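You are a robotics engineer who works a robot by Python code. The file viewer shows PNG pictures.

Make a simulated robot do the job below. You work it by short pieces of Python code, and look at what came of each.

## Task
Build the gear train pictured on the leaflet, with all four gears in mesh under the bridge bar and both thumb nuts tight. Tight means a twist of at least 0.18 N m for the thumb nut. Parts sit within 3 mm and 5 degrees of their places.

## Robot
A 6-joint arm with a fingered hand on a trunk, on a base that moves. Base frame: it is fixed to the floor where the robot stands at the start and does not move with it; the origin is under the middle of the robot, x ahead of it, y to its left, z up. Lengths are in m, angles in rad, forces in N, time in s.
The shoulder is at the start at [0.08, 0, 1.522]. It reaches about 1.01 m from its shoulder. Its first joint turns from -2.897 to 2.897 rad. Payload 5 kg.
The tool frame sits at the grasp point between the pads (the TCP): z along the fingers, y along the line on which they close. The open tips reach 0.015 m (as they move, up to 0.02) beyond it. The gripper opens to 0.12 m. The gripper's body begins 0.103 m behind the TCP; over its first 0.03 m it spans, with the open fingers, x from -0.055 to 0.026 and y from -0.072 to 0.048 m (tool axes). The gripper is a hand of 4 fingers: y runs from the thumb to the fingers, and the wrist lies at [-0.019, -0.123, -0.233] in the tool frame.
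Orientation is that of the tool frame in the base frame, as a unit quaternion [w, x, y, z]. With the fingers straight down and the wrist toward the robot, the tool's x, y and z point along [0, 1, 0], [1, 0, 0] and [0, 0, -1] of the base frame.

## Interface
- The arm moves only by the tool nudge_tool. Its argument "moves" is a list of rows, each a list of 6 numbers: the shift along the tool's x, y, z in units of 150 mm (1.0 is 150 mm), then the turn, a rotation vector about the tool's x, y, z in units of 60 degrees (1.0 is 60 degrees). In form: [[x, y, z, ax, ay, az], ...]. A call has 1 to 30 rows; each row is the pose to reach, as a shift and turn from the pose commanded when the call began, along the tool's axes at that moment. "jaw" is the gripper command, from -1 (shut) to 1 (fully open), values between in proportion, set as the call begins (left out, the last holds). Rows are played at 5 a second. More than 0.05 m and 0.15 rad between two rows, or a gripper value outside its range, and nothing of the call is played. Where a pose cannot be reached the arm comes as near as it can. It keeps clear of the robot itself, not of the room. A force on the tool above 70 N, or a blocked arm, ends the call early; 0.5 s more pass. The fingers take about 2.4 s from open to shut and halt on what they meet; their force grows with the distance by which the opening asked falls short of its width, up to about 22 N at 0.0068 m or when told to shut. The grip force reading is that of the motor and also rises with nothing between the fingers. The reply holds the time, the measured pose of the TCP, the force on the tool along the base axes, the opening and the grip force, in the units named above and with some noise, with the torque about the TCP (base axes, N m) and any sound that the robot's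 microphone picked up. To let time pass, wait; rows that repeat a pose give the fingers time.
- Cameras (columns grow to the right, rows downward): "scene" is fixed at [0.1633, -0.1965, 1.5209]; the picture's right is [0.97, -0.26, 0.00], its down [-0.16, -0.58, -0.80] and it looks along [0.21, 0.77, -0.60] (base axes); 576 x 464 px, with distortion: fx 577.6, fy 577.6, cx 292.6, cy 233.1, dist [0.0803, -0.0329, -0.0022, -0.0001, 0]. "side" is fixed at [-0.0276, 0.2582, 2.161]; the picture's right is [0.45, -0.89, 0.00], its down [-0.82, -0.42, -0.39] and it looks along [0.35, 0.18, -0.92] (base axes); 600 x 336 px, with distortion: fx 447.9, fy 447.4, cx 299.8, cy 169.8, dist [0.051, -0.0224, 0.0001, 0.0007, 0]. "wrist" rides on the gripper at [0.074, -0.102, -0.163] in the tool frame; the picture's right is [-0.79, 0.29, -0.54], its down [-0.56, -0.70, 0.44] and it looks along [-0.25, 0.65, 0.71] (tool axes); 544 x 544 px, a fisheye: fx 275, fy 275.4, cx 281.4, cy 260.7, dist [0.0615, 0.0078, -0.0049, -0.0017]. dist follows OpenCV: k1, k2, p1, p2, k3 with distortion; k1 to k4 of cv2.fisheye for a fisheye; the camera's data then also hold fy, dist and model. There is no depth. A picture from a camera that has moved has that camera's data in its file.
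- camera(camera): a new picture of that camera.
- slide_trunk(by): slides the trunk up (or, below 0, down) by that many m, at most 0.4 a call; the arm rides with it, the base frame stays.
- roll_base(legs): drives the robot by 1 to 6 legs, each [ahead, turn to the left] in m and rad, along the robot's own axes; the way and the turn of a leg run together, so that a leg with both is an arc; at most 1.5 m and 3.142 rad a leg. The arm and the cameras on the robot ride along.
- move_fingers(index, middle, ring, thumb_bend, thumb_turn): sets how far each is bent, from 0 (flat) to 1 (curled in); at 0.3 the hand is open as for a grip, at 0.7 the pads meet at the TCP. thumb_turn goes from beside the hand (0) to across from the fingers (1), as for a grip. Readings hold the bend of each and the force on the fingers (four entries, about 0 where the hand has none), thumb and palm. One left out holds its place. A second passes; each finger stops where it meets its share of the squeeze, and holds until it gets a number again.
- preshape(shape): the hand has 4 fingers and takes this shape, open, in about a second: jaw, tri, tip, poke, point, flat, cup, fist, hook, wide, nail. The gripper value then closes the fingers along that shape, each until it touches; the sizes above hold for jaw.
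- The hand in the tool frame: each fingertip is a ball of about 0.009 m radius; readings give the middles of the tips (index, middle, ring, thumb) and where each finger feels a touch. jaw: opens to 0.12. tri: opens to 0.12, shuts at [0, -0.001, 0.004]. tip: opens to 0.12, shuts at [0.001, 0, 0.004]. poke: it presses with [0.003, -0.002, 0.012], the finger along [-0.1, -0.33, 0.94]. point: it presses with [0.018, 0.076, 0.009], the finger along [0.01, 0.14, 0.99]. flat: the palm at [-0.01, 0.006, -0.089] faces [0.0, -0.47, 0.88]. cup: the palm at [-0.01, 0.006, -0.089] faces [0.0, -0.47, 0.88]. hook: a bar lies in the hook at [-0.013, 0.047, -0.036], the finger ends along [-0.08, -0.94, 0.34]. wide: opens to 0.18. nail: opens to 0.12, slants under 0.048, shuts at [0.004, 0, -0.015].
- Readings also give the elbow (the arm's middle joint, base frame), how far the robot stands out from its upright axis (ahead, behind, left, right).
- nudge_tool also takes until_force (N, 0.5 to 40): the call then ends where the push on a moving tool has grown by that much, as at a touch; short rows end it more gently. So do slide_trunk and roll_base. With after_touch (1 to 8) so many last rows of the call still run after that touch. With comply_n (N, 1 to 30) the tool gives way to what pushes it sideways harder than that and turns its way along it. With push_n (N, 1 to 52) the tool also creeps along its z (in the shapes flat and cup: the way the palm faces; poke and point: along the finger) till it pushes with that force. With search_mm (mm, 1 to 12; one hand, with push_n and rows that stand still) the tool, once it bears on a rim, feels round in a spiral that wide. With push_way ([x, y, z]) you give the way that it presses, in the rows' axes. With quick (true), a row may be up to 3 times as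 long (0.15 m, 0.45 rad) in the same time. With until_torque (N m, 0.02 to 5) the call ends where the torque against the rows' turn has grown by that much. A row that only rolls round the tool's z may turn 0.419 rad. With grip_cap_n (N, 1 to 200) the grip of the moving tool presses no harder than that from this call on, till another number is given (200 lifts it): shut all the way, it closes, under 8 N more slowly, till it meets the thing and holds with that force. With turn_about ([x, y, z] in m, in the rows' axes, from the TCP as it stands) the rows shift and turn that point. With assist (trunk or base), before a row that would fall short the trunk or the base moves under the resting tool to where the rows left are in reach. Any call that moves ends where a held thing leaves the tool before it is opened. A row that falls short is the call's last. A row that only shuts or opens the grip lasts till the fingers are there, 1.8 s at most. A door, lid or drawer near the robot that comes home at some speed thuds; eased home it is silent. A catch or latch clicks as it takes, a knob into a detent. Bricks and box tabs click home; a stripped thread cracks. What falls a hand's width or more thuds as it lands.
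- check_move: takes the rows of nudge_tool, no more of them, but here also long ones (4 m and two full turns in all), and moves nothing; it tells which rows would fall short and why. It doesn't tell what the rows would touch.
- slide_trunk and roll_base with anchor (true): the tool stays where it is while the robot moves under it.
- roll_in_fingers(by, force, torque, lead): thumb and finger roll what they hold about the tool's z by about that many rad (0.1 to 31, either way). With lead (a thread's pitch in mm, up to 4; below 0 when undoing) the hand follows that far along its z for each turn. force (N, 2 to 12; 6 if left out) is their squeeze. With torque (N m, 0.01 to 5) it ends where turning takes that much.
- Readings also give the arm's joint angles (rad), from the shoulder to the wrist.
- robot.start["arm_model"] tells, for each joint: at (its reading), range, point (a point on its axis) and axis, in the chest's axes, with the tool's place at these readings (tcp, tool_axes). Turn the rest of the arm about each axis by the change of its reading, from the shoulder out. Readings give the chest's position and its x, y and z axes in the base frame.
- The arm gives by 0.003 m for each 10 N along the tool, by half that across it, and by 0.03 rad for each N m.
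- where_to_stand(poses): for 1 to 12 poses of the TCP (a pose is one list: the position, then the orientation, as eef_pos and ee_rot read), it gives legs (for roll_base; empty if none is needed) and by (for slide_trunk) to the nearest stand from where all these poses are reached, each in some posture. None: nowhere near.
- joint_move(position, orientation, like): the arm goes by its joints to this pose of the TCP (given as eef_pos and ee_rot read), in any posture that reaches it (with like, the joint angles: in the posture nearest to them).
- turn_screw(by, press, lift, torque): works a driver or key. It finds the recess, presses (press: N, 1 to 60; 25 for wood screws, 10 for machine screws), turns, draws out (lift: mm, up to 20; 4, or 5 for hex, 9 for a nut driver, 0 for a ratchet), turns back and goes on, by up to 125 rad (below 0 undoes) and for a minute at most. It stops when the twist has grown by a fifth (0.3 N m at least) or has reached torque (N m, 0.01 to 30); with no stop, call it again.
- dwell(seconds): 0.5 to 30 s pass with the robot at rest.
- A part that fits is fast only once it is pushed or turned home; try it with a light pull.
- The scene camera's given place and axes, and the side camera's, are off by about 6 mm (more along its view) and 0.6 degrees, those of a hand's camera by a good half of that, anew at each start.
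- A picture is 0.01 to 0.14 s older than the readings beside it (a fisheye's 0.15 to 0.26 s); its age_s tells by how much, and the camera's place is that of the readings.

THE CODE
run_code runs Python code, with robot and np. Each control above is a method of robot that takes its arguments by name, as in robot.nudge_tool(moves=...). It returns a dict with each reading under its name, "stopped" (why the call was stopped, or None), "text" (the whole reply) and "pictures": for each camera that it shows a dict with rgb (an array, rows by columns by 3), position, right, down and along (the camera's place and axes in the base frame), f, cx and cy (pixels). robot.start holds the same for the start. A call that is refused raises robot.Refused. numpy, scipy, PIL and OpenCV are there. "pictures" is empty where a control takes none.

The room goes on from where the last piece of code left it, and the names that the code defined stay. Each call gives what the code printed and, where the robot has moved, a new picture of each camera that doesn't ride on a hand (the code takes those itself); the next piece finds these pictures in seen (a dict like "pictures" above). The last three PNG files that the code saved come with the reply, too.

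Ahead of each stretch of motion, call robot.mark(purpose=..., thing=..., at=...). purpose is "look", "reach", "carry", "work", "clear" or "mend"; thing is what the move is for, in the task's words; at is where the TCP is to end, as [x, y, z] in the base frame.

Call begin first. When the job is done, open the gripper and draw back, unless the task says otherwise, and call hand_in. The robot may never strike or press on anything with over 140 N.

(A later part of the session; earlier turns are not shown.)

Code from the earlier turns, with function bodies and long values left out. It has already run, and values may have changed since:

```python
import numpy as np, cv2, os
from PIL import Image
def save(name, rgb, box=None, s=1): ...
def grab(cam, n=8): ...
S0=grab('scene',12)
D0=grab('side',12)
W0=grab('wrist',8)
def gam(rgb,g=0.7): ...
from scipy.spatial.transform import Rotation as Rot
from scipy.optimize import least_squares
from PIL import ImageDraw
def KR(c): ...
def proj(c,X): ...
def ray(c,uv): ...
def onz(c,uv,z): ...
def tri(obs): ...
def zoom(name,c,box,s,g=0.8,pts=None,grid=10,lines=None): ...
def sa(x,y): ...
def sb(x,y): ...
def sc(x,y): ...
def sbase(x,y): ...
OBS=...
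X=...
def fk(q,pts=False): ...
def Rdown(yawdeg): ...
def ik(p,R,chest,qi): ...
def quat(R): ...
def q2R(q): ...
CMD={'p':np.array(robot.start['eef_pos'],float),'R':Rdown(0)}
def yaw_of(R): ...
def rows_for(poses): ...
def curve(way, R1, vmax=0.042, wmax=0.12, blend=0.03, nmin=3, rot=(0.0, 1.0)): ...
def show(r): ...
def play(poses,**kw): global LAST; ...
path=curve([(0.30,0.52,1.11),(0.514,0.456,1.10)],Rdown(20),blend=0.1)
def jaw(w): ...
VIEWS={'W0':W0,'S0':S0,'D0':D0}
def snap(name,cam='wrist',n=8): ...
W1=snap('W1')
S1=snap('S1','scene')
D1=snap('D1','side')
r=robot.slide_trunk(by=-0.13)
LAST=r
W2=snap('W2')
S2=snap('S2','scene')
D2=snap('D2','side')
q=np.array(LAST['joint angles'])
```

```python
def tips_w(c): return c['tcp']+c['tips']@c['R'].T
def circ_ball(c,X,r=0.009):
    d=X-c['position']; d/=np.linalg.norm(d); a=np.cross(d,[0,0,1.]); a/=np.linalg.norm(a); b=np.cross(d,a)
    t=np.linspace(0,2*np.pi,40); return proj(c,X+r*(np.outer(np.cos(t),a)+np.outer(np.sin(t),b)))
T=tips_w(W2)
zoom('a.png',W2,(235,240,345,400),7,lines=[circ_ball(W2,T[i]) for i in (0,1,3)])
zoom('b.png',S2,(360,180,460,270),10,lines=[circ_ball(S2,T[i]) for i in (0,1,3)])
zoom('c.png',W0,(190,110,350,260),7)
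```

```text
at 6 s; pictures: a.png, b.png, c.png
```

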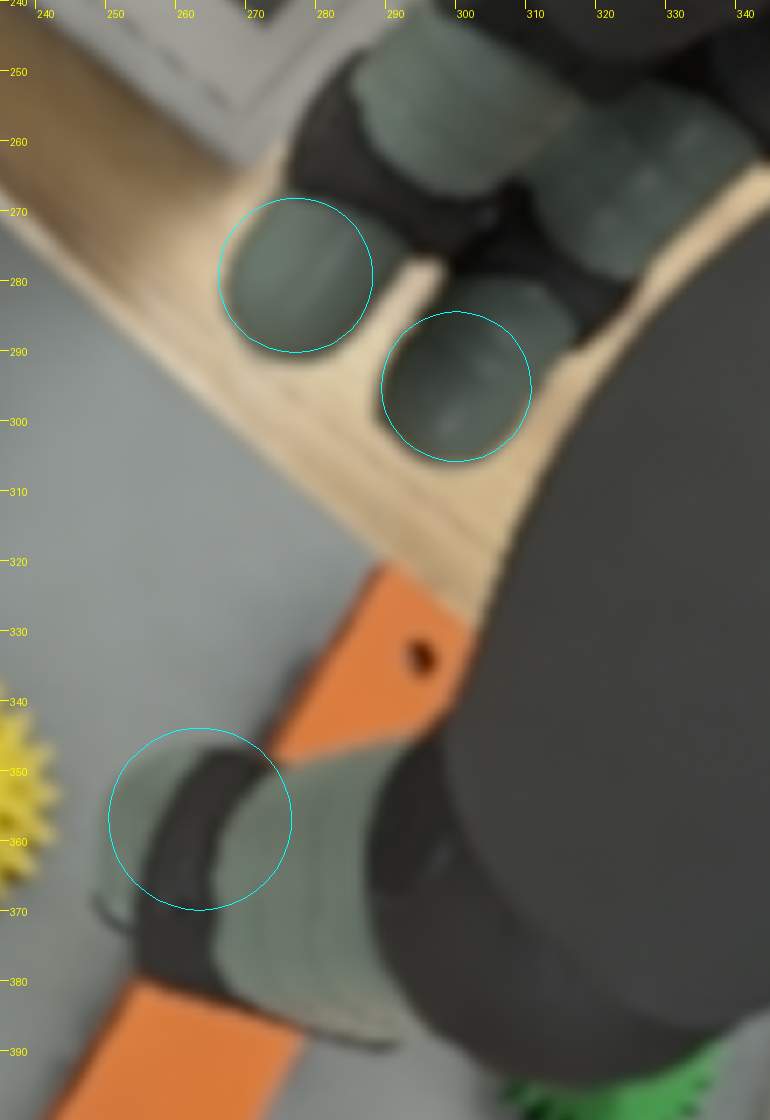

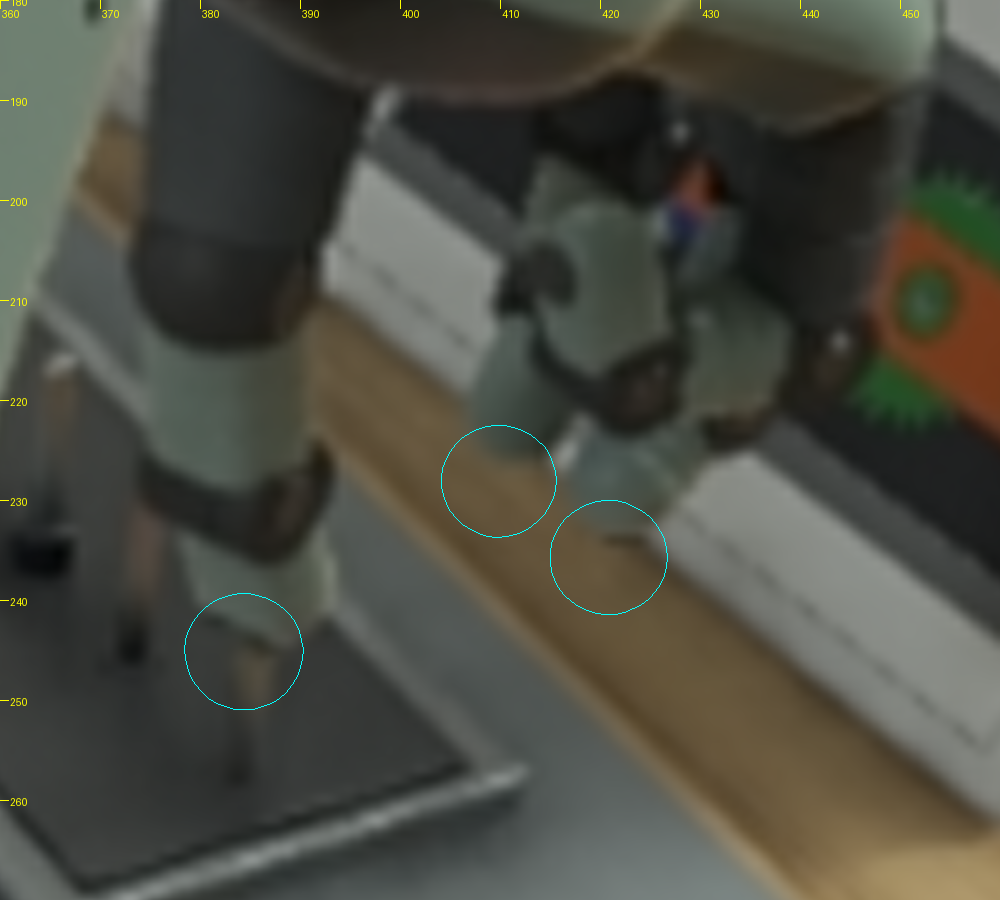

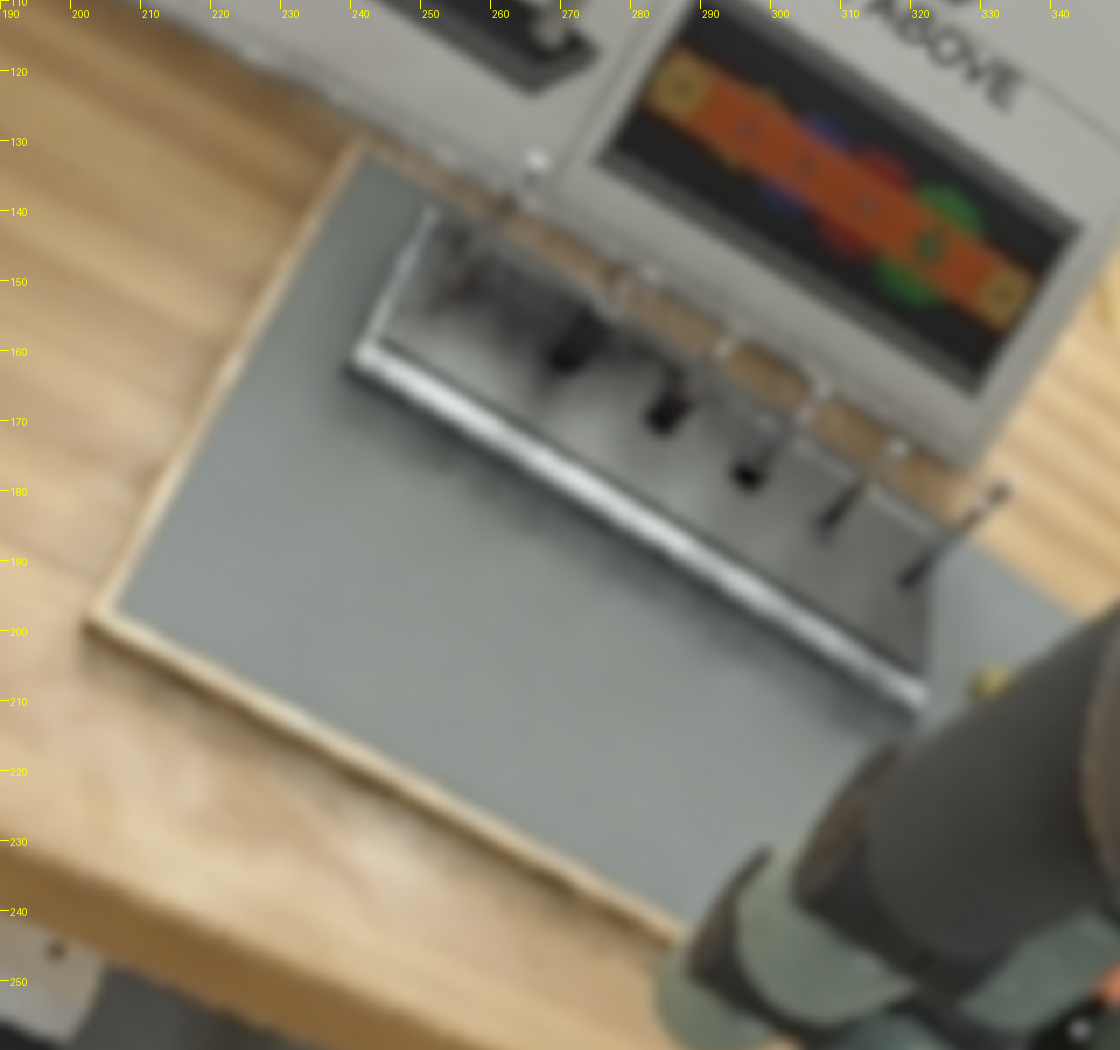

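```python
def Z(o,s): return lambda x,y: np.array([o[0]+x/s,o[1]+y/s])
OB={v:{} for v in ('S0','D0','W0','W1','W2')}
for k,(a,b) in OBS.items():
    sg=0.3 if k[0] not in 'pbc' or k=='blue' else 0.6
    OB['S0'][k]=(a,sg); OB['D0'][k]=(b,sg)
def add(v,z,d,sg):
    OB.setdefault(v,{})
    for k,xy in d.items(): OB[v][k]=(z(*xy),sg)
add('W2',Z((20,135),4.5),dict(p0=(249,60),p1=(364,225),p2=(475,340),p3=(589,455),p4=(702,561),p5=(857,659),b0=(245,229),b5=(771,757),iA=(85,284),iB=(708,922),iC=(908,684),iD=(342,137),yellow=(945,971)),0.4)
add('W2',Z((20,135),4.5),dict(cA=(45,303),cB=(685,968),cC=(931,673),cD=(355,122)),0.8)
add('W2',Z((150,310),4.5),dict(h5=(654,107),h2=(463,443),h1=(381,581),h0=(275,759),nut1=(113,595),nut2=(248,950),sp1=(683,596),sp2=(857,698),blue=(546,880),red=(733,998)),0.4)
add('W1',Z((35,205),3.5),dict(p0=(149,70),p1=(222,160),p2=(287,227),p3=(352,292),p4=(414,350),p5=(494,407),iA=(62,175),iB=(419,541),iC=(541,397),iD=(207,69),yellow=(559,566),h5=(745,519),h4=(702,583),h3=(663,644),h2=(617,712),h1=(566,787),h0=(504,880),nut1=(416,786),nut2=(483,985),sp1=(733,804),sp2=(845,874),blue=(655,961),red=(771,1046),green=(858,647)),0.4)
add('W0',Z((190,110),7),dict(p0=(537,160),p4=(898,447),p5=(1002,490),b5=(905,582),LL=(681,88),LR=(1002,292),LH=(929,245),TR=(1085,226),BR=(975,396),BL=(594,160),cA=(350,355),cB=(925,702)),0.6)
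add('S0',Z((329.6,29.6),5),dict(LL=(408,755),LR=(688,955),LH=(615,903),TL=(438,648),TR=(782,876),BR=(655,1072),BL=(334,828)),0.4)
add('S0',sbase,dict(iA=(150,325),iB=(593,838),iC=(902,735)),0.6)
add('W2',Z((0,0),2),dict(LL=(389,279),LR=(569,428),LH=(526,391),TL=(411,217),TR=(627,394),BR=(548,486),BL=(340,318)),0.6)
add('W1',Z((0,0),2),dict(LL=(338,399),LR=(484,517),LH=(448,489),TL=(353,350),TR=(528,492),BR=(473,559),BL=(301,431)),0.6)
# known points (fingertip balls): (view, world point or tool point, uv, sigma)
KN=[('W2t',W2['tips'][0],np.array([235+297/7,240+289/7]),1.5),('W2t',W2['tips'][1],np.array([235+450/7,240+392/7]),1.5)]
Tw=tips_w(W2)
KN+=[('S0',Tw[0],np.array([411.6,220.8]),1.2),('S0',Tw[1],np.array([422.5,228.8]),1.2),('S0',Tw[3],np.array([386.2,239.2]),1.2)]
HEp=np.array([0.0742,-0.1018,-0.1629]); HER=np.mean([KR(c)[1]@c['R'] for c in (W0,W1,W2)],0); U,_,Vt=np.linalg.svd(HER); HER=U@Vt
def wcam(c,he,d=np.zeros(6)):
    Rt=Rot.from_rotvec(d[3:]).as_matrix()@c['R']; pt=c['tcp']+d[:3]
    Rc=Rot.from_rotvec(he[3:]).as_matrix()@HER@Rt.T
    o={k:v for k,v in c.items()}; o['position']=pt+Rt@(HEp+he[:3]); o['right'],o['down'],o['along']=Rc; o['tcp']=pt; o['R']=Rt; return o
def fcam(c,d):
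    Rc=Rot.from_rotvec(d[3:]).as_matrix()@KR(c)[1]; o=dict(c); o['position']=c['position']+d[:3]; o['right'],o['down'],o['along']=Rc; return o
SAME=[['h0','h1','h2','h3','h4','h5'],['p1','p2','p3','p4'],['p0','p5'],['yellow','blue','red'],['sp1','sp2'],['nut1','nut2'],['iA','iB','iC','iD','b0','b5'],['cA','cB','cC','cD']]
VERT=[('p0','b0'),('p5','b5'),('p4','b4')]
EXTRA=[]
def BA(verbose=True):
    global HE,CAM,X,SOL
    wv=[v for v in OB if v[0]=='W']; names=sorted({k for v in OB for k in OB[v] if sum(k in OB[u] for u in OB)>=2})
    X1={k:(X[k] if 'X' in globals() and isinstance(X,dict) and k in X else tri([(VIEWS[v],OB[v][k][0]) for v in OB if k in OB[v]])[0]) for k in names}
    def un(x):
        he=x[:6]; cams={'S0':fcam(S0,x[6:12]),'D0':fcam(D0,x[12:18])}
        for i,v in enumerate(wv): cams[v]=wcam(VIEWS[v],he,x[18+6*i:24+6*i])
        P=dict(zip(names,x[18+6*len(wv):].reshape(-1,3))); return he,cams,P
    def f(x):
        he,cams,P=un(x); r=[he[:3]/0.0025,he[3:]/0.005,x[6:9]/0.005,x[9:12]/0.009,x[12:15]/0.005,x[15:18]/0.009]
        for i,v in enumerate(wv): r+= [x[18+6*i:21+6*i]/0.0004,x[21+6*i:24+6*i]/0.0012]
        for v in OB:
            ks=[k for k in OB[v] if k in P]
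            if ks: r.append(((proj(cams[v],np.array([P[k] for k in ks]))-np.array([OB[v][k][0] for k in ks]))/np.array([OB[v][k][1] for k in ks])[:,None]).ravel())
        for v,p,uv,sg in KN:
            if v[-1]=='t': c=cams[v[:-1]]; r.append((proj(c,c['tcp']+c['R']@p)[0]-uv)/sg)
            else: r.append((proj(cams[v],p)[0]-uv)/sg)
        for g in SAME:
            z=np.array([P[k][2] for k in g if k in P]); r.append((z-z.mean())/0.0002)
        for a,b in VERT: r.append((P[a]-P[b])[:2]/0.0002)
        for g in (['p%d'%i for i in range(6)],['h%d'%i for i in range(6)]):
            d=(P[g[5]]-P[g[0]])[:2]; d/=np.linalg.norm(d)
            r.append(np.array([(P[k]-P[g[0]])[:2]@[-d[1],d[0]] for k in g[1:5]])/0.0001)
        r.append(np.array([np.linalg.norm((P['p%d'%i]-P['p0'])[:2])-np.linalg.norm((P['h%d'%i]-P['h0'])[:2]) for i in range(1,6)])/0.0002)
        for e in EXTRA: r.append(np.atleast_1d(e(he,cams,P)))
        return np.concatenate(r)
    x0=np.r_[np.zeros(18+6*len(wv)),np.concatenate([X1[k] for k in names])]
    s=least_squares(f,x0,loss='soft_l1',f_scale=2,x_scale=0.001); HE,CAM,X=un(s.x); SOL=s
    C=np.linalg.inv(s.jac.T@s.jac); sd=np.sqrt(np.diag(C))
    print('cost',s.cost,len(s.fun),'he',np.round(HE*1000,1),'sd',np.round(sd[:6]*1000,1)); print('S',np.round(s.x[6:12]*1000,1),'D',np.round(s.x[12:18]*1000,1))
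    for i,v in enumerate(wv): print(v,np.round(s.x[18+6*i:24+6*i]*1000,1))
    if verbose:
        for j,k in enumerate(names):
            print(k,np.round(X[k],4),np.round(sd[18+6*len(wv)+3*j:][:3]*1000,1),{v:np.round(proj(CAM[v],X[k])[0]-OB[v][k][0],1).tolist() for v in OB if k in OB[v]})
X=None
BA()
print([round(np.linalg.norm((X[f'p{i+1}']-X[f'p{i}'])[:2]),4) for i in range(5)])
for v,p,uv,sg in KN:
    c=CAM[v.rstrip('t')]; print(v,proj(c,c['tcp']+c['R']@p if v[-1]=='t' else p)[0]-uv)
```

```text
cost 105.03405667220451 376 he [-1.6  3.8  1.8  3.2  1.8 -1.6] sd [0.9 1.1 1.2 1.9 2.1 2.1]
S [-2.3  4.9  1.5 13.7 -0.9 -8.3] D [ 0.3 -1.2  1.7  2.9 -1.6 -2.2]
W0 [ 0.1 -0.1  0.2 -0.4 -1.1 -0.4]
W1 [ 0.  -0.2  0.5 -0.1  0.6  0.8]
W2 [-0.1  0.2 -1.4  0.2  0.8 -0.5]
BL [0.6162 0.6855 0.867 ] [1.5 1.6 2. ] {'S0': [-0.1, -0.1], 'W0': [0.3, 0.4], 'W1': [0.5, -0.8], 'W2': [-0.4, 0.4]}
BR [0.665  0.5102 0.8668] [1.7 1.2 1.9] {'S0': [0.7, -0.3], 'W0': [0.4, 0.0], 'W1': [-2.0, 1.0], 'W2': [-0.3, -0.1]}
LH [0.6709 0.5656 0.9015] [1.5 1.2 1.8] {'S0': [0.1, -0.1], 'W0': [-0.0, -0.1], 'W1': [0.1, 0.0], 'W2': [-0.2, 0.2]}
LL [0.641  0.6793 0.9015] [1.6 1.6 1.9] {'S0': [-0.0, -0.3], 'W0': [-0.4, -0.5], 'W1': [0.3, 0.3], 'W2': [-0.1, 0.4]}
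LR [0.6804 0.5295 0.9015] [1.5 1.2 1.8] {'S0': [0.1, -0.1], 'W0': [0.0, 0.2], 'W1': [-0.3, 0.1], 'W2': [0.1, -0.0]}
TL [0.6575 0.6977 0.9366] [1.9 2.  2.2] {'S0': [0.0, -0.2], 'W1': [0.0, -0.1], 'W2': [-0.1, 0.4]}
TR [0.7044 0.5211 0.9371] [1.5 1.2 1.7] {'S0': [0.1, -0.2], 'W0': [-0.3, -0.1], 'W1': [-0.0, -0.1], 'W2': [-0.0, 0.5]}
b0 [0.4876 0.6956 0.8648] [1.1 1.2 1.5] {'S0': [-0.2, 0.4], 'D0': [-0.4, -0.4], 'W2': [0.7, 0.4]}
b4 [0.5124 0.5486 0.8666] [1.1 0.9 2. ] {'S0': [0.3, 0.3], 'D0': [-0.5, -1.0]}
b5 [0.5184 0.5128 0.8648] [1.1 0.9 1.5] {'S0': [0.4, 0.4], 'D0': [0.1, -0.3], 'W0': [-0.2, 0.1], 'W2': [0.4, -0.3]}
blue [0.4268 0.3111 0.8684] [1.2 1.  1.4] {'S0': [0.1, 0.0], 'D0': [0.0, 0.1], 'W1': [-0.0, 0.2], 'W2': [-0.2, -0.2]}
cA [0.4359 0.703  0.8606] [1.2 1.4 1.6] {'S0': [-0.3, -0.2], 'D0': [-0.1, 0.2], 'W0': [0.7, 0.1], 'W2': [-0.0, -0.5]}
cB [0.4722 0.4892 0.8607] [1.2 1.1 1.6] {'S0': [-0.0, 0.2], 'D0': [-0.1, 0.5], 'W0': [-0.2, 0.6], 'W2': [0.2, -0.6]}
cC [0.569  0.5054 0.8606] [1.4 1.2 1.6] {'S0': [-0.2, 0.1], 'D0': [0.1, -0.1], 'W2': [0.1, -0.1]}
cD [0.5307 0.7208 0.8607] [1.4 1.7 1.6] {'S0': [0.3, 0.0], 'D0': [-0.4, -0.1], 'W2': [-0.2, 0.3]}
green [0.5813 0.3349 0.8875] [1.3 1.  1.6] {'S0': [-0.1, 0.0], 'D0': [0.1, 0.0], 'W1': [0.1, -0.1]}
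h0 [0.4116 0.3763 0.8616] [1.1 1.  1.4] {'S0': [0.0, -1.7], 'D0': [-0.0, -0.6], 'W1': [0.1, 0.5], 'W2': [0.4, 0.3]}
h1 [0.4556 0.3837 0.8616] [1.1 0.9 1.4] {'S0': [-0.3, -1.0], 'D0': [-0.1, -0.2], 'W1': [0.3, 0.0], 'W2': [0.4, 0.2]}
h2 [0.492  0.3899 0.8617] [1.1 0.9 1.4] {'S0': [-0.0, -0.3], 'D0': [0.1, -0.1], 'W1': [-0.0, -0.1], 'W2': [0.1, -0.3]}
h3 [0.5269 0.3958 0.8619] [1.1 0.9 1.4] {'S0': [0.0, 0.3], 'D0': [0.0, 0.0], 'W1': [-0.2, -0.5]}
h4 [0.5586 0.4012 0.8619] [1.2 0.9 1.4] {'S0': [0.0, 0.8], 'D0': [0.0, 0.1], 'W1': [-0.4, -0.1]}
h5 [0.5945 0.4073 0.8621] [1.2 1.  1.4] {'S0': [0.3, 1.2], 'D0': [0.1, 0.8], 'W1': [-0.9, -0.0], 'W2': [-1.5, 0.1]}
iA [0.4458 0.6999 0.8648] [1.1 1.3 1.5] {'S0': [-0.2, 0.4], 'W1': [0.1, 0.3], 'W2': [0.0, -0.3]}
iB [0.4806 0.4932 0.8648] [1.1 0.9 1.5] {'S0': [-0.7, -0.2], 'W1': [1.7, -0.5], 'W2': [-0.4, 0.3]}
iC [0.5588 0.5069 0.8648] [1.2 1.  1.5] {'S0': [-0.4, -0.3], 'W1': [0.6, 0.3], 'W2': [-0.2, -0.2]}
iD [0.5238 0.7142 0.8648] [1.2 1.4 1.5] {'W1': [-0.4, 0.2], 'W2': [0.3, -0.2]}
nut1 [0.414  0.4261 0.8646] [1.1 0.9 1.4] {'S0': [-0.1, -0.1], 'D0': [-0.0, -0.1], 'W1': [0.2, 0.1], 'W2': [0.0, -0.0]}
nut2 [0.3768 0.3557 0.8646] [1.2 1.  1.4] {'S0': [0.3, 0.1], 'D0': [-0.0, 0.1], 'W1': [0.1, 0.1], 'W2': [-0.4, 0.0]}
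p0 [0.4877 0.6955 0.9216] [1.1 1.1 1.4] {'S0': [-0.2, 0.8], 'D0': [0.2, 0.5], 'W0': [-0.3, 0.1], 'W1': [-0.3, -2.0], 'W2': [-0.1, -0.1]}
p1 [0.4951 0.6515 0.9094] [1.  1.1 1.4] {'S0': [-0.3, 0.4], 'D0': [-0.3, -0.1], 'W1': [-0.2, -0.3], 'W2': [-0.0, 0.1]}
p2 [0.5013 0.615  0.9093] [1.  1.  1.4] {'S0': [0.1, 0.3], 'D0': [-0.5, 0.1], 'W1': [-0.2, -0.2], 'W2': [-0.2, -0.2]}
p3 [0.5071 0.5802 0.9093] [1.  1.  1.4] {'S0': [-0.3, 0.7], 'D0': [0.2, 0.2], 'W1': [-0.0, -0.2], 'W2': [0.1, -0.2]}
p4 [0.5125 0.5486 0.9094] [1.  0.9 1.4] {'S0': [-0.1, 0.4], 'D0': [-0.3, -0.1], 'W0': [0.5, -0.5], 'W1': [0.1, 0.1], 'W2': [0.0, 0.2]}
p5 [0.5185 0.5127 0.9217] [1.1 0.9 1.4] {'S0': [0.1, 0.3], 'D0': [0.3, 0.1], 'W0': [1.3, -1.4], 'W1': [0.1, 0.3], 'W2': [-0.3, 0.5]}
red [0.4289 0.2456 0.8684] [1.3 1.1 1.4] {'S0': [0.1, -0.0], 'D0': [0.0, -0.1], 'W1': [-0.0, 0.3], 'W2': [-0.2, -0.1]}
sp1 [0.4914 0.3369 0.8904] [1.2 1.  1.4] {'S0': [-0.2, 0.1], 'D0': [0.0, 0.0], 'W1': [0.2, 0.1], 'W2': [0.0, -0.2]}
sp2 [0.5015 0.2783 0.8904] [1.2 1.  1.4] {'S0': [-0.1, 0.0], 'D0': [0.0, 0.0], 'W1': [0.1, -0.1], 'W2': [0.0, -0.0]}
yellow [0.5144 0.4501 0.8683] [1.1 0.9 1.4] {'S0': [-0.1, -0.2], 'D0': [0.1, 0.1], 'W1': [0.0, -0.0], 'W2': [0.1, 0.0]}
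[np.float64(0.0446), np.float64(0.037), np.float64(0.0353), np.float64(0.0321), np.float64(0.0364)]
W2t [-0.86789308 -0.7687671 ]
W2t [0.77772213 0.63499315]
S0 [0.17002435 0.68297298]
S0 [0.36157046 0.28036505]
S0 [ 0.23472242 -0.30961951]
at 6 s; pictures: none, as the robot has not moved
```

```python
SAME=SAME[1:]
OB['W1'].pop('p0')
BA()
print([round(np.linalg.norm((X[f'p{i+1}']-X[f'p{i}'])[:2]),4) for i in range(5)])
Sa=dict(S0); Sa['rgb']=(S0['rgb']*12+S1['rgb']*8+S2['rgb']*8)/28
zoom('a.png',Sa,(400,270,520,365),9,g=0.9)
zoom('b.png',Sa,(325,290,425,360),10,g=0.9)
zoom('c.png',W1,(150,330,310,480),7,g=0.9)
```

```text
cost 50.22743844876996 368 he [-1.   3.2  2.5  1.  -3.7 -0.1] sd [0.9 1.1 1.2 1.9 2.2 2.1]
S [-6.6  3.7 -3.9  9.3 -5.3  1.9] D [-1.  -1.5  1.6  1.6 -2.5 -0.6]
W0 [ 0.1 -0.1  0.1 -0.2 -0.5 -0.5]
W1 [-0.2 -0.1  0.5 -0.6  0.6  1. ]
W2 [ 0.2  0.1 -0.8  0.5 -0.1 -0.6]
BL [0.6159 0.6839 0.8697] [1.6 1.7 2. ] {'S0': [-0.0, 0.0], 'W0': [0.5, 0.4], 'W1': [0.4, -1.0], 'W2': [-0.5, 0.3]}
BR [0.6649 0.5096 0.8696] [1.6 1.2 1.9] {'S0': [0.6, -0.3], 'W0': [0.3, -0.0], 'W1': [-2.0, 0.8], 'W2': [-0.1, -0.1]}
LH [0.6703 0.5648 0.9043] [1.5 1.2 1.8] {'S0': [-0.0, -0.0], 'W0': [0.0, -0.1], 'W1': [0.1, -0.1], 'W2': [-0.0, 0.2]}
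LL [0.6403 0.6778 0.9042] [1.5 1.5 1.9] {'S0': [-0.0, -0.1], 'W0': [-0.1, -0.4], 'W1': [0.2, 0.2], 'W2': [-0.1, 0.3]}
LR [0.68   0.5289 0.9043] [1.5 1.2 1.7] {'S0': [0.0, -0.0], 'W0': [-0.0, 0.2], 'W1': [-0.3, -0.0], 'W2': [0.2, -0.1]}
TL [0.6557 0.6953 0.94  ] [1.9 2.  2.1] {'S0': [-0.0, -0.0], 'W1': [-0.1, -0.1], 'W2': [0.1, 0.2]}
TR [0.7036 0.5206 0.9399] [1.5 1.2 1.7] {'S0': [-0.0, -0.1], 'W0': [-0.3, -0.0], 'W1': [0.0, -0.3], 'W2': [0.1, 0.4]}
b0 [0.4879 0.6942 0.8663] [1.1 1.1 1.5] {'S0': [-0.1, 0.2], 'D0': [-0.2, -0.3], 'W2': [0.3, 0.4]}
b4 [0.5128 0.548  0.8676] [1.  0.9 2. ] {'S0': [0.1, 0.2], 'D0': [-0.6, -0.9]}
b5 [0.5188 0.5124 0.8662] [1.1 0.9 1.5] {'S0': [0.2, 0.1], 'D0': [0.0, -0.3], 'W0': [-0.6, 0.1], 'W2': [0.2, -0.2]}
blue [0.428  0.3104 0.8685] [1.2 1.  1.4] {'S0': [0.0, -0.1], 'D0': [0.0, 0.1], 'W1': [0.0, 0.3], 'W2': [-0.0, -0.2]}
cA [0.4366 0.7017 0.8615] [1.3 1.4 1.6] {'S0': [-0.1, -0.4], 'D0': [0.1, 0.2], 'W0': [0.8, 0.2], 'W2': [-0.3, -0.5]}
cB [0.4732 0.4886 0.8616] [1.2 1.1 1.6] {'S0': [-0.0, -0.0], 'D0': [-0.1, 0.4], 'W0': [-0.5, 0.7], 'W2': [0.4, -0.4]}
cC [0.57   0.5051 0.8616] [1.4 1.2 1.6] {'S0': [-0.1, 0.3], 'D0': [0.0, -0.2], 'W2': [-0.0, -0.2]}
cD [0.5313 0.72   0.8616] [1.4 1.7 1.6] {'S0': [0.5, 0.1], 'D0': [-0.4, -0.1], 'W2': [-0.4, 0.2]}
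green [0.582  0.3345 0.889 ] [1.3 1.  1.5] {'S0': [-0.1, 0.0], 'D0': [0.0, -0.0], 'W1': [0.1, -0.1]}
h0 [0.4129 0.375  0.8579] [1.1 0.9 1.5] {'S0': [-0.0, -0.0], 'D0': [0.1, -0.2], 'W1': [-0.2, 0.4], 'W2': [-0.1, -0.1]}
h1 [0.457  0.3828 0.8596] [1.1 0.9 1.5] {'S0': [-0.2, 0.1], 'D0': [-0.0, -0.0], 'W1': [0.2, -0.0], 'W2': [0.1, 0.1]}
h2 [0.4932 0.3891 0.8616] [1.1 0.9 1.5] {'S0': [0.0, 0.1], 'D0': [0.1, -0.1], 'W1': [-0.0, -0.1], 'W2': [0.1, -0.0]}
h3 [0.5275 0.3951 0.8639] [1.1 0.9 1.5] {'S0': [-0.0, 0.0], 'D0': [0.1, -0.1], 'W1': [-0.0, -0.2]}
h4 [0.5589 0.4006 0.8654] [1.1 0.9 1.5] {'S0': [-0.0, 0.0], 'D0': [0.0, -0.0], 'W1': [0.0, 0.1]}
h5 [0.5944 0.4069 0.8673] [1.2 0.9 1.5] {'S0': [0.1, -0.2], 'D0': [0.1, 0.4], 'W1': [-0.2, -0.0], 'W2': [-0.0, -0.0]}
iA [0.4466 0.698  0.8662] [1.1 1.3 1.5] {'S0': [0.1, 0.1], 'W1': [-0.0, 0.3], 'W2': [-0.0, -0.2]}
iB [0.4813 0.4927 0.8662] [1.1 0.9 1.5] {'S0': [-0.8, -0.7], 'W1': [1.6, -0.5], 'W2': [-0.3, 0.4]}
iC [0.5595 0.5063 0.8662] [1.2 1.  1.5] {'S0': [-0.4, -0.3], 'W1': [0.5, 0.2], 'W2': [-0.2, -0.1]}
iD [0.5244 0.7126 0.8662] [1.2 1.3 1.5] {'W1': [-0.4, 0.1], 'W2': [0.3, -0.1]}
nut1 [0.4153 0.4256 0.8639] [1.1 0.9 1.4] {'S0': [-0.2, -0.0], 'D0': [-0.1, -0.1], 'W1': [0.1, 0.1], 'W2': [0.1, -0.0]}
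nut2 [0.378  0.355  0.8639] [1.2 1.  1.4] {'S0': [0.2, 0.0], 'D0': [-0.0, 0.2], 'W1': [0.1, 0.1], 'W2': [-0.2, -0.1]}
p0 [0.4879 0.6941 0.9231] [1.1 1.1 1.4] {'S0': [0.1, 0.6], 'D0': [0.4, 0.6], 'W0': [-0.1, 0.2], 'W2': [-0.2, -0.4]}
p1 [0.4954 0.65   0.9109] [1.  1.1 1.4] {'S0': [0.0, 0.3], 'D0': [-0.0, -0.1], 'W1': [-0.2, -0.2], 'W2': [0.2, 0.2]}
p2 [0.5016 0.6137 0.9108] [1.  1.  1.4] {'S0': [0.3, 0.1], 'D0': [-0.3, 0.2], 'W1': [-0.2, -0.1], 'W2': [0.0, -0.0]}
p3 [0.5074 0.5794 0.9108] [1.  1.  1.4] {'S0': [-0.2, 0.4], 'D0': [0.2, 0.2], 'W1': [-0.1, -0.2], 'W2': [0.2, -0.2]}
p4 [0.5128 0.548  0.9108] [1.  0.9 1.4] {'S0': [-0.0, 0.1], 'D0': [-0.4, -0.1], 'W0': [0.3, -0.4], 'W1': [-0.1, 0.0], 'W2': [0.0, 0.2]}
p5 [0.5188 0.5125 0.9231] [1.1 0.9 1.4] {'S0': [0.1, -0.1], 'D0': [0.2, 0.1], 'W0': [1.0, -1.3], 'W1': [-0.1, 0.1], 'W2': [-0.3, 0.3]}
red [0.4301 0.2449 0.8685] [1.3 1.1 1.4] {'S0': [0.1, -0.0], 'D0': [0.0, -0.0], 'W1': [0.0, 0.4], 'W2': [-0.1, -0.1]}
sp1 [0.4924 0.3365 0.891 ] [1.2 1.  1.4] {'S0': [-0.2, -0.0], 'D0': [-0.0, 0.0], 'W1': [0.2, 0.1], 'W2': [0.1, -0.2]}
sp2 [0.5025 0.2778 0.891 ] [1.2 1.  1.4] {'S0': [-0.0, 0.1], 'D0': [-0.0, 0.0], 'W1': [0.1, -0.0], 'W2': [-0.0, -0.0]}
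yellow [0.5156 0.4497 0.8685] [1.1 0.9 1.4] {'S0': [0.0, 0.0], 'D0': [0.1, 0.0], 'W1': [-0.1, -0.2], 'W2': [-0.0, 0.1]}
[np.float64(0.0448), np.float64(0.0368), np.float64(0.0348), np.float64(0.0318), np.float64(0.036)]
at 6 s; pictures: a.png, b.png, c.png
```

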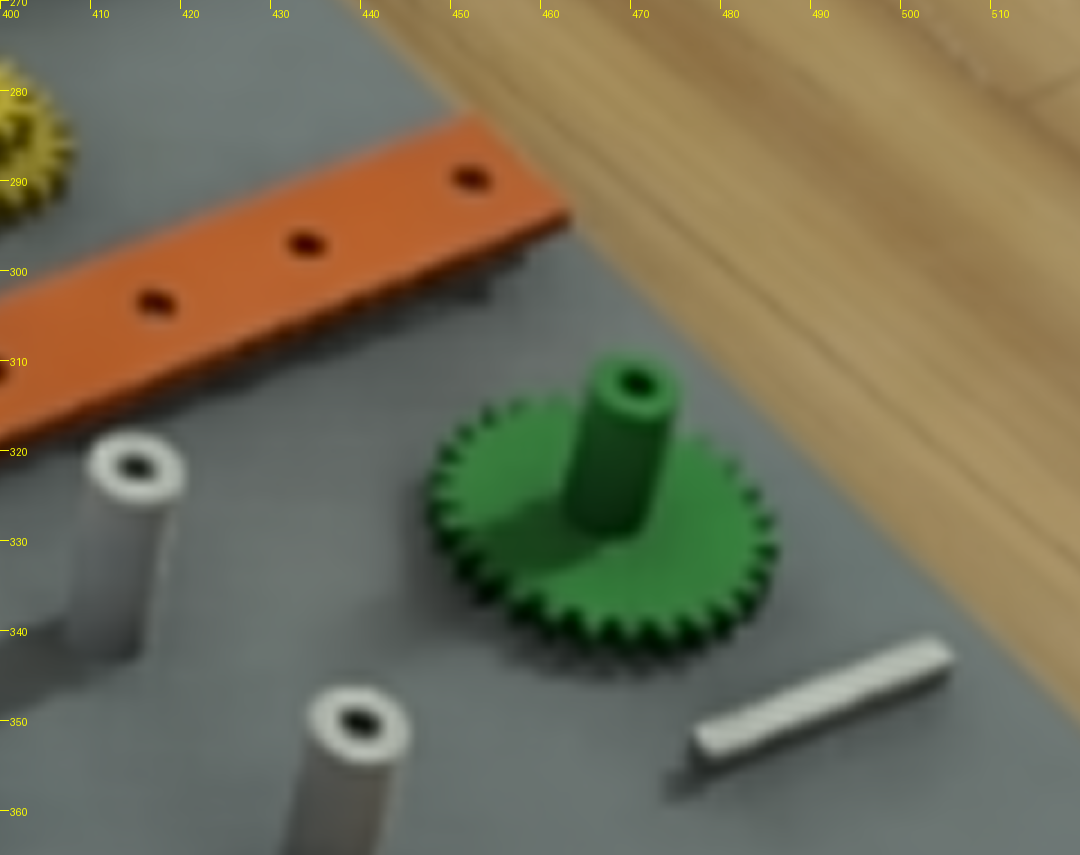

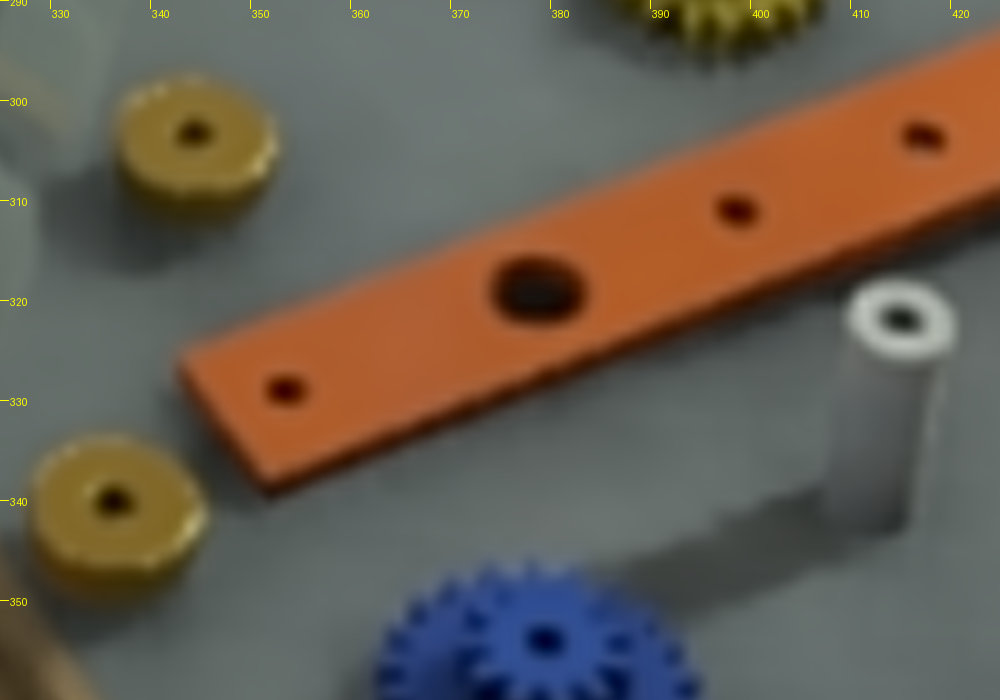

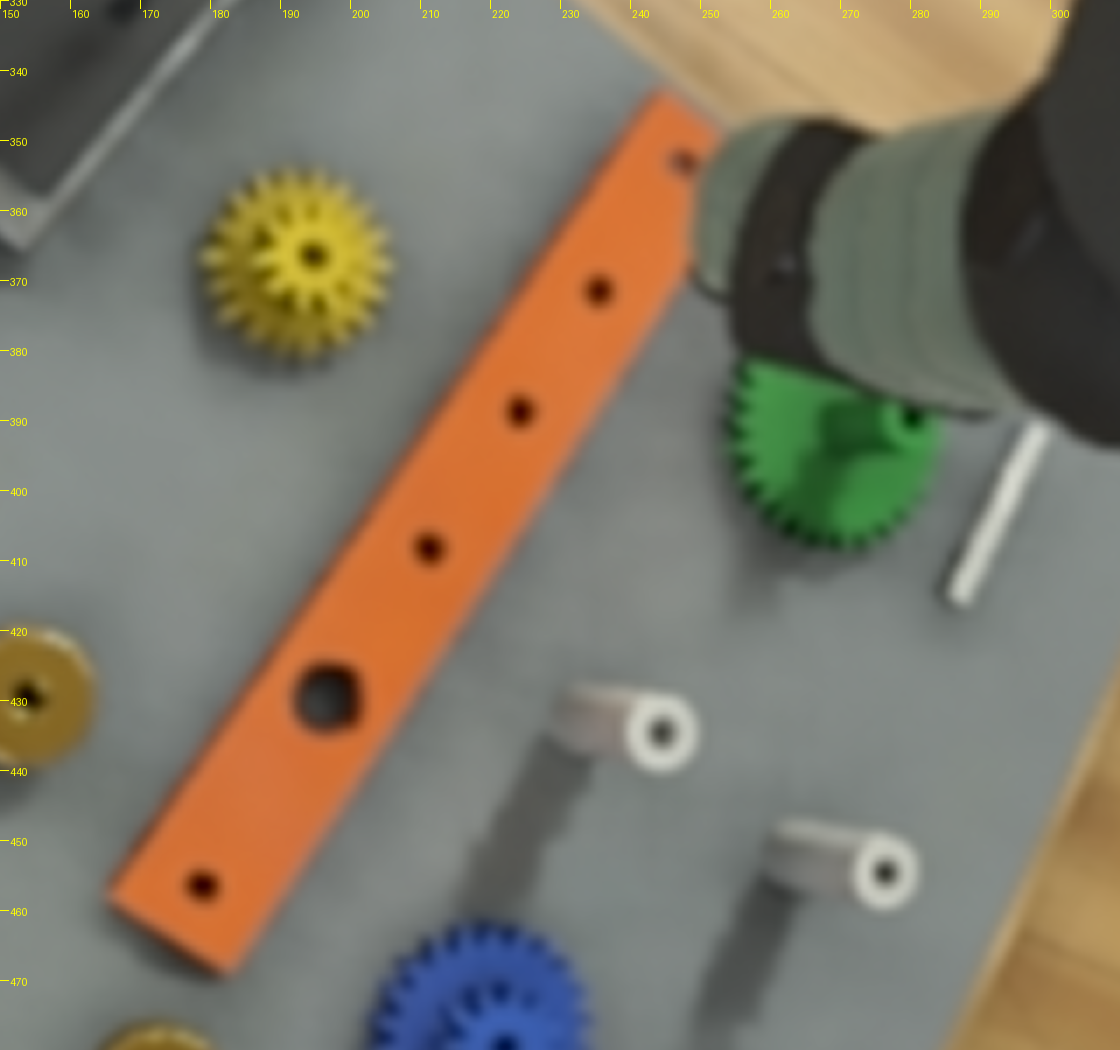

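```python
from scipy.ndimage import map_coordinates
def samp(c,P,order=3):
    uv=proj(c,P.reshape(-1,3)); return np.stack([map_coordinates(c['rgb'][...,k],[uv[:,1],uv[:,0]],order=order,mode='nearest') for k in range(3)],-1).reshape(P.shape)
def ortho(c,ctr,half=0.035,n=420,circles=(),g=0.8):
    # picture up = +x, left = +y
    a=np.linspace(half,-half,n); P=np.zeros((n,n,3)); P[...,0]=ctr[0]+a[:,None]; P[...,1]=ctr[1]+a[None,:]; P[...,2]=ctr[2]
    im=Image.fromarray(np.clip(gam(samp(c,P),g),0,255).astype(np.uint8)); d=ImageDraw.Draw(im); m=(n-1)/2
    for r in circles:
        k=r/half*m; d.ellipse([m-k,m-k,m+k,m+k],outline=(255,0,255))
    d.line([(m-4,m),(m+4,m)],fill=(0,255,255)); d.line([(m,m-4),(m,m+4)],fill=(0,255,255))
    return np.array(im)
def tile(name,ims,cols):
    while len(ims)%cols: ims.append(np.zeros_like(ims[0]))
    Image.fromarray(np.vstack([np.hstack(ims[i:i+cols]) for i in range(0,len(ims),cols)])).save(name)
CS=dict(CAM['S0']); CS['rgb']=(S0['rgb']*12+S2['rgb']*8)/20
ims=[]
for k,R_ in (('yellow',.02),('blue',.024),('red',.026)):
    ims+=[ortho(CAM['W2' if k!='red' else 'W1'],X[k],0.032,340,(0.012,)),ortho(CAM['W2' if k!='red' else 'W1'],X[k]-[0,0,0.009],0.032,340,(R_,)),ortho(CS,X[k],0.032,340,(0.012,)),ortho(CS,X[k]-[0,0,0.009],0.032,340,(R_,))]
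tile('a.png',ims,4)
ims=[ortho(CS,X['green'],0.032,340,(0.007,)),ortho(CS,np.r_[X['green'][:2],0.8595],0.032,340,(0.028,)),ortho(CAM['W2'],X['sp1'],0.016,340,(0.007,0.003)),ortho(CAM['W2'],X['nut1'],0.016,340,(0.012,0.003)),ortho(CAM['W2'],X['h1'],0.016,340,(0.0075,0.013)),ortho(CAM['W2'],X['h0'],0.016,340,(0.003,0.013)),ortho(CAM['W2'],X['p4'],0.016,340,(0.0025,)),ortho(CAM['W2'],X['p5'],0.016,340,(0.0025,))]
tile('b.png',ims,4)
zoom('c.png',W2,(150,0,340,140),6)
```

```text
at 6 s; pictures: a.png, b.png, c.png
```

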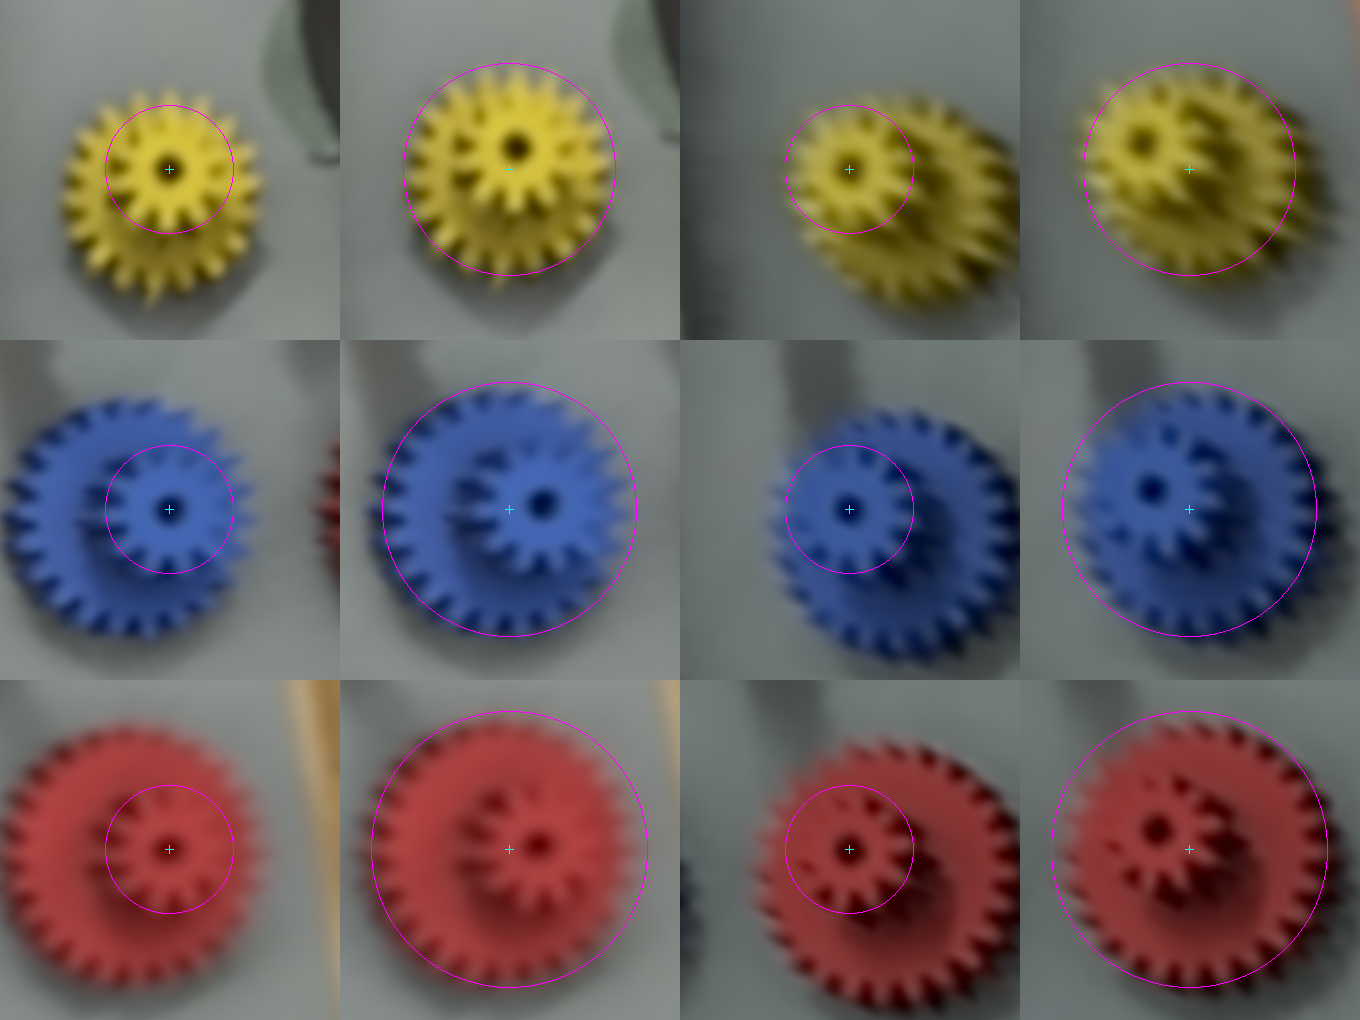

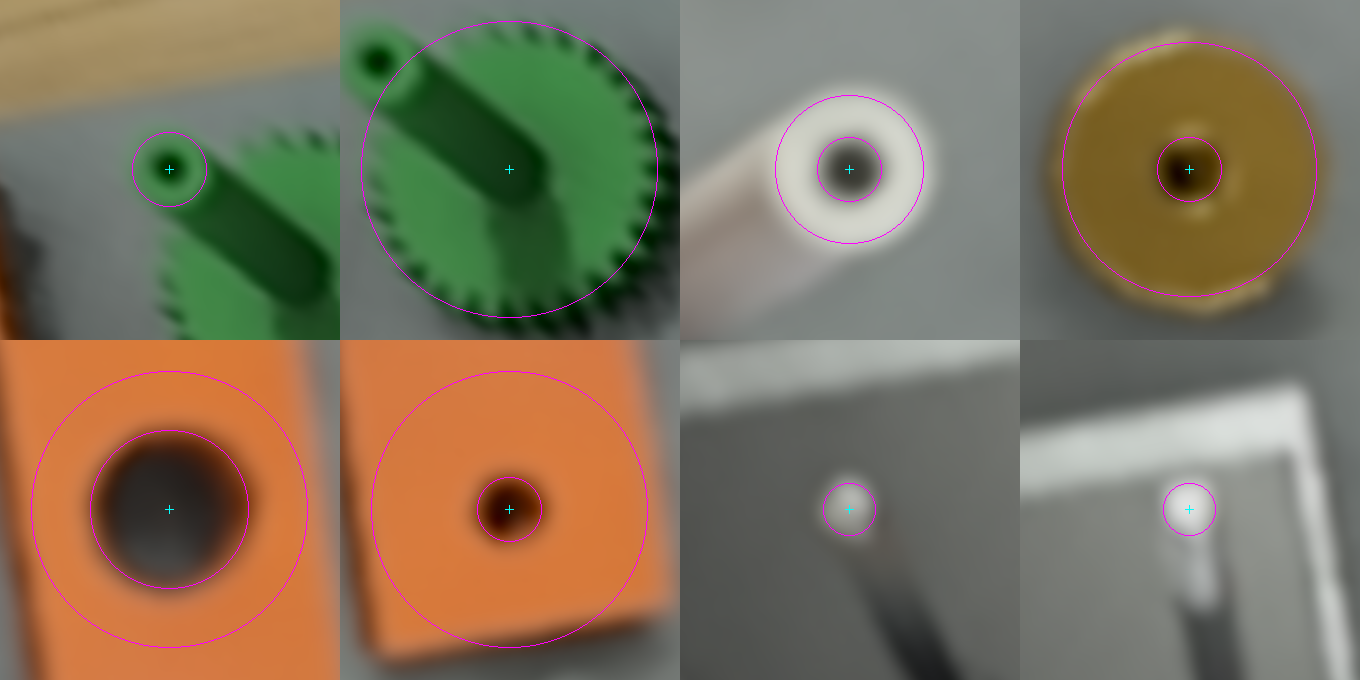

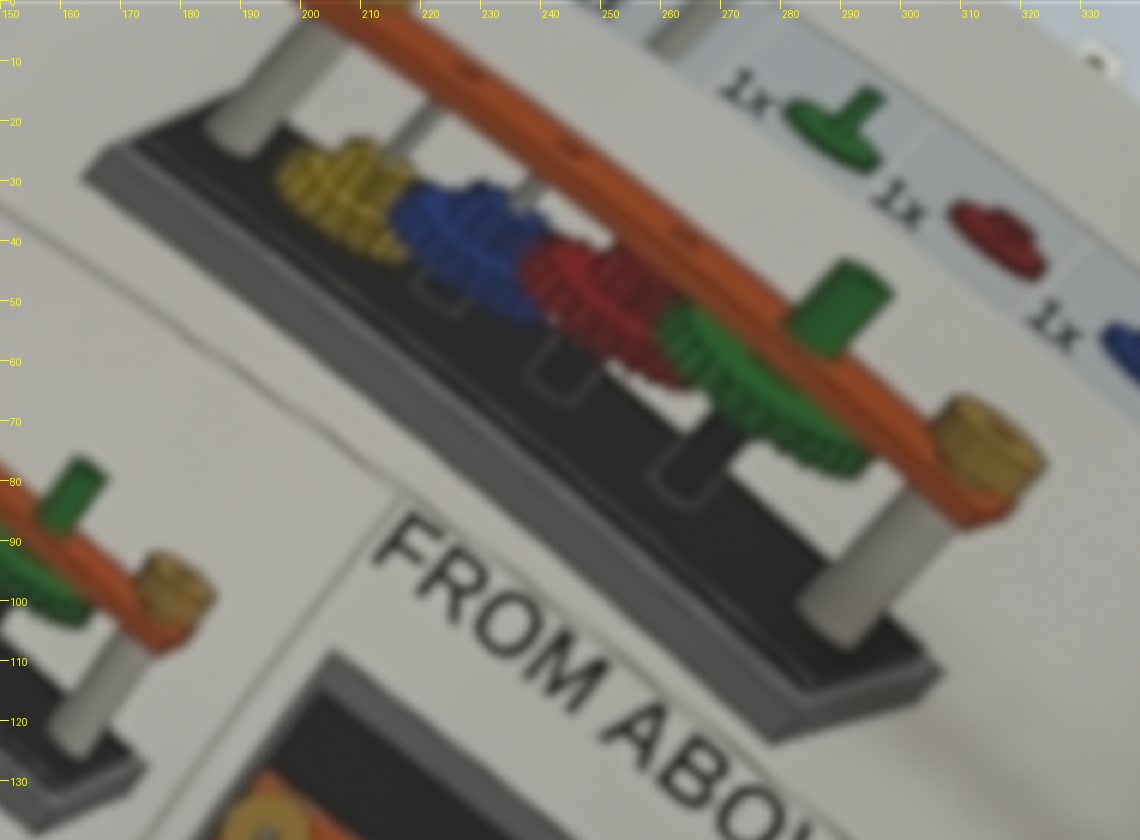

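```python
def Rt(yaw,tilt=0.0,roll=0.0): return Rdown(yaw)@Rot.from_rotvec([np.radians(tilt),0,0]).as_matrix()@Rot.from_rotvec([0,np.radians(roll),0]).as_matrix()
R1=Rt(20,-1.8)
tgt=X['yellow'].copy(); tgt[2]=0.884; tgt[:2]-=0.0012*Rdown(20)[:2,1]
print('bias',np.array(LAST['eef_pos'])-CMD['p'])
r=play(curve([tgt-[0.0008,-0.0004,0]],R1,vmax=0.025),jaw=jaw(0.050)); print(r['fingertips'])
W3=snap('W3'); S3=snap('S3','scene')
c=wcam(W3,HE)
zoom('a.png',c,(200,230,400,420),5,pts=proj(c,np.array([X[k] for k in ('yellow','h3','h4','h5','h2','p5')])))
zoom('w.png',c,(0,0,544,544),2,grid=50,pts=proj(c,np.array(list(X.values()))))
```

```text
bias [ 0.0009 -0.0007  0.0004]
t 7.8 stop: None | pos [0.514, 0.4498, 0.8837] cmd [0.5137 0.4497 0.884 ] yaw 19.95 z [ 0.0213  0.0095 -0.9997] F [-0.3, -0.7, -0.1] T [-0.01, -0.01, -0.02] w 0.0487 gf 0.0 ff [0.1, 0.0, 0.0, 0.0, 0.0, 0.0]
[[0.0112, 0.0329, 0.0047], [-0.0121, 0.0341, 0.0052], [-0.0325, -0.0078, -0.0651], [-0.0004, -0.0354, 0.0035]]
at 8 s; pictures: scene, side, a.png, w.png
```

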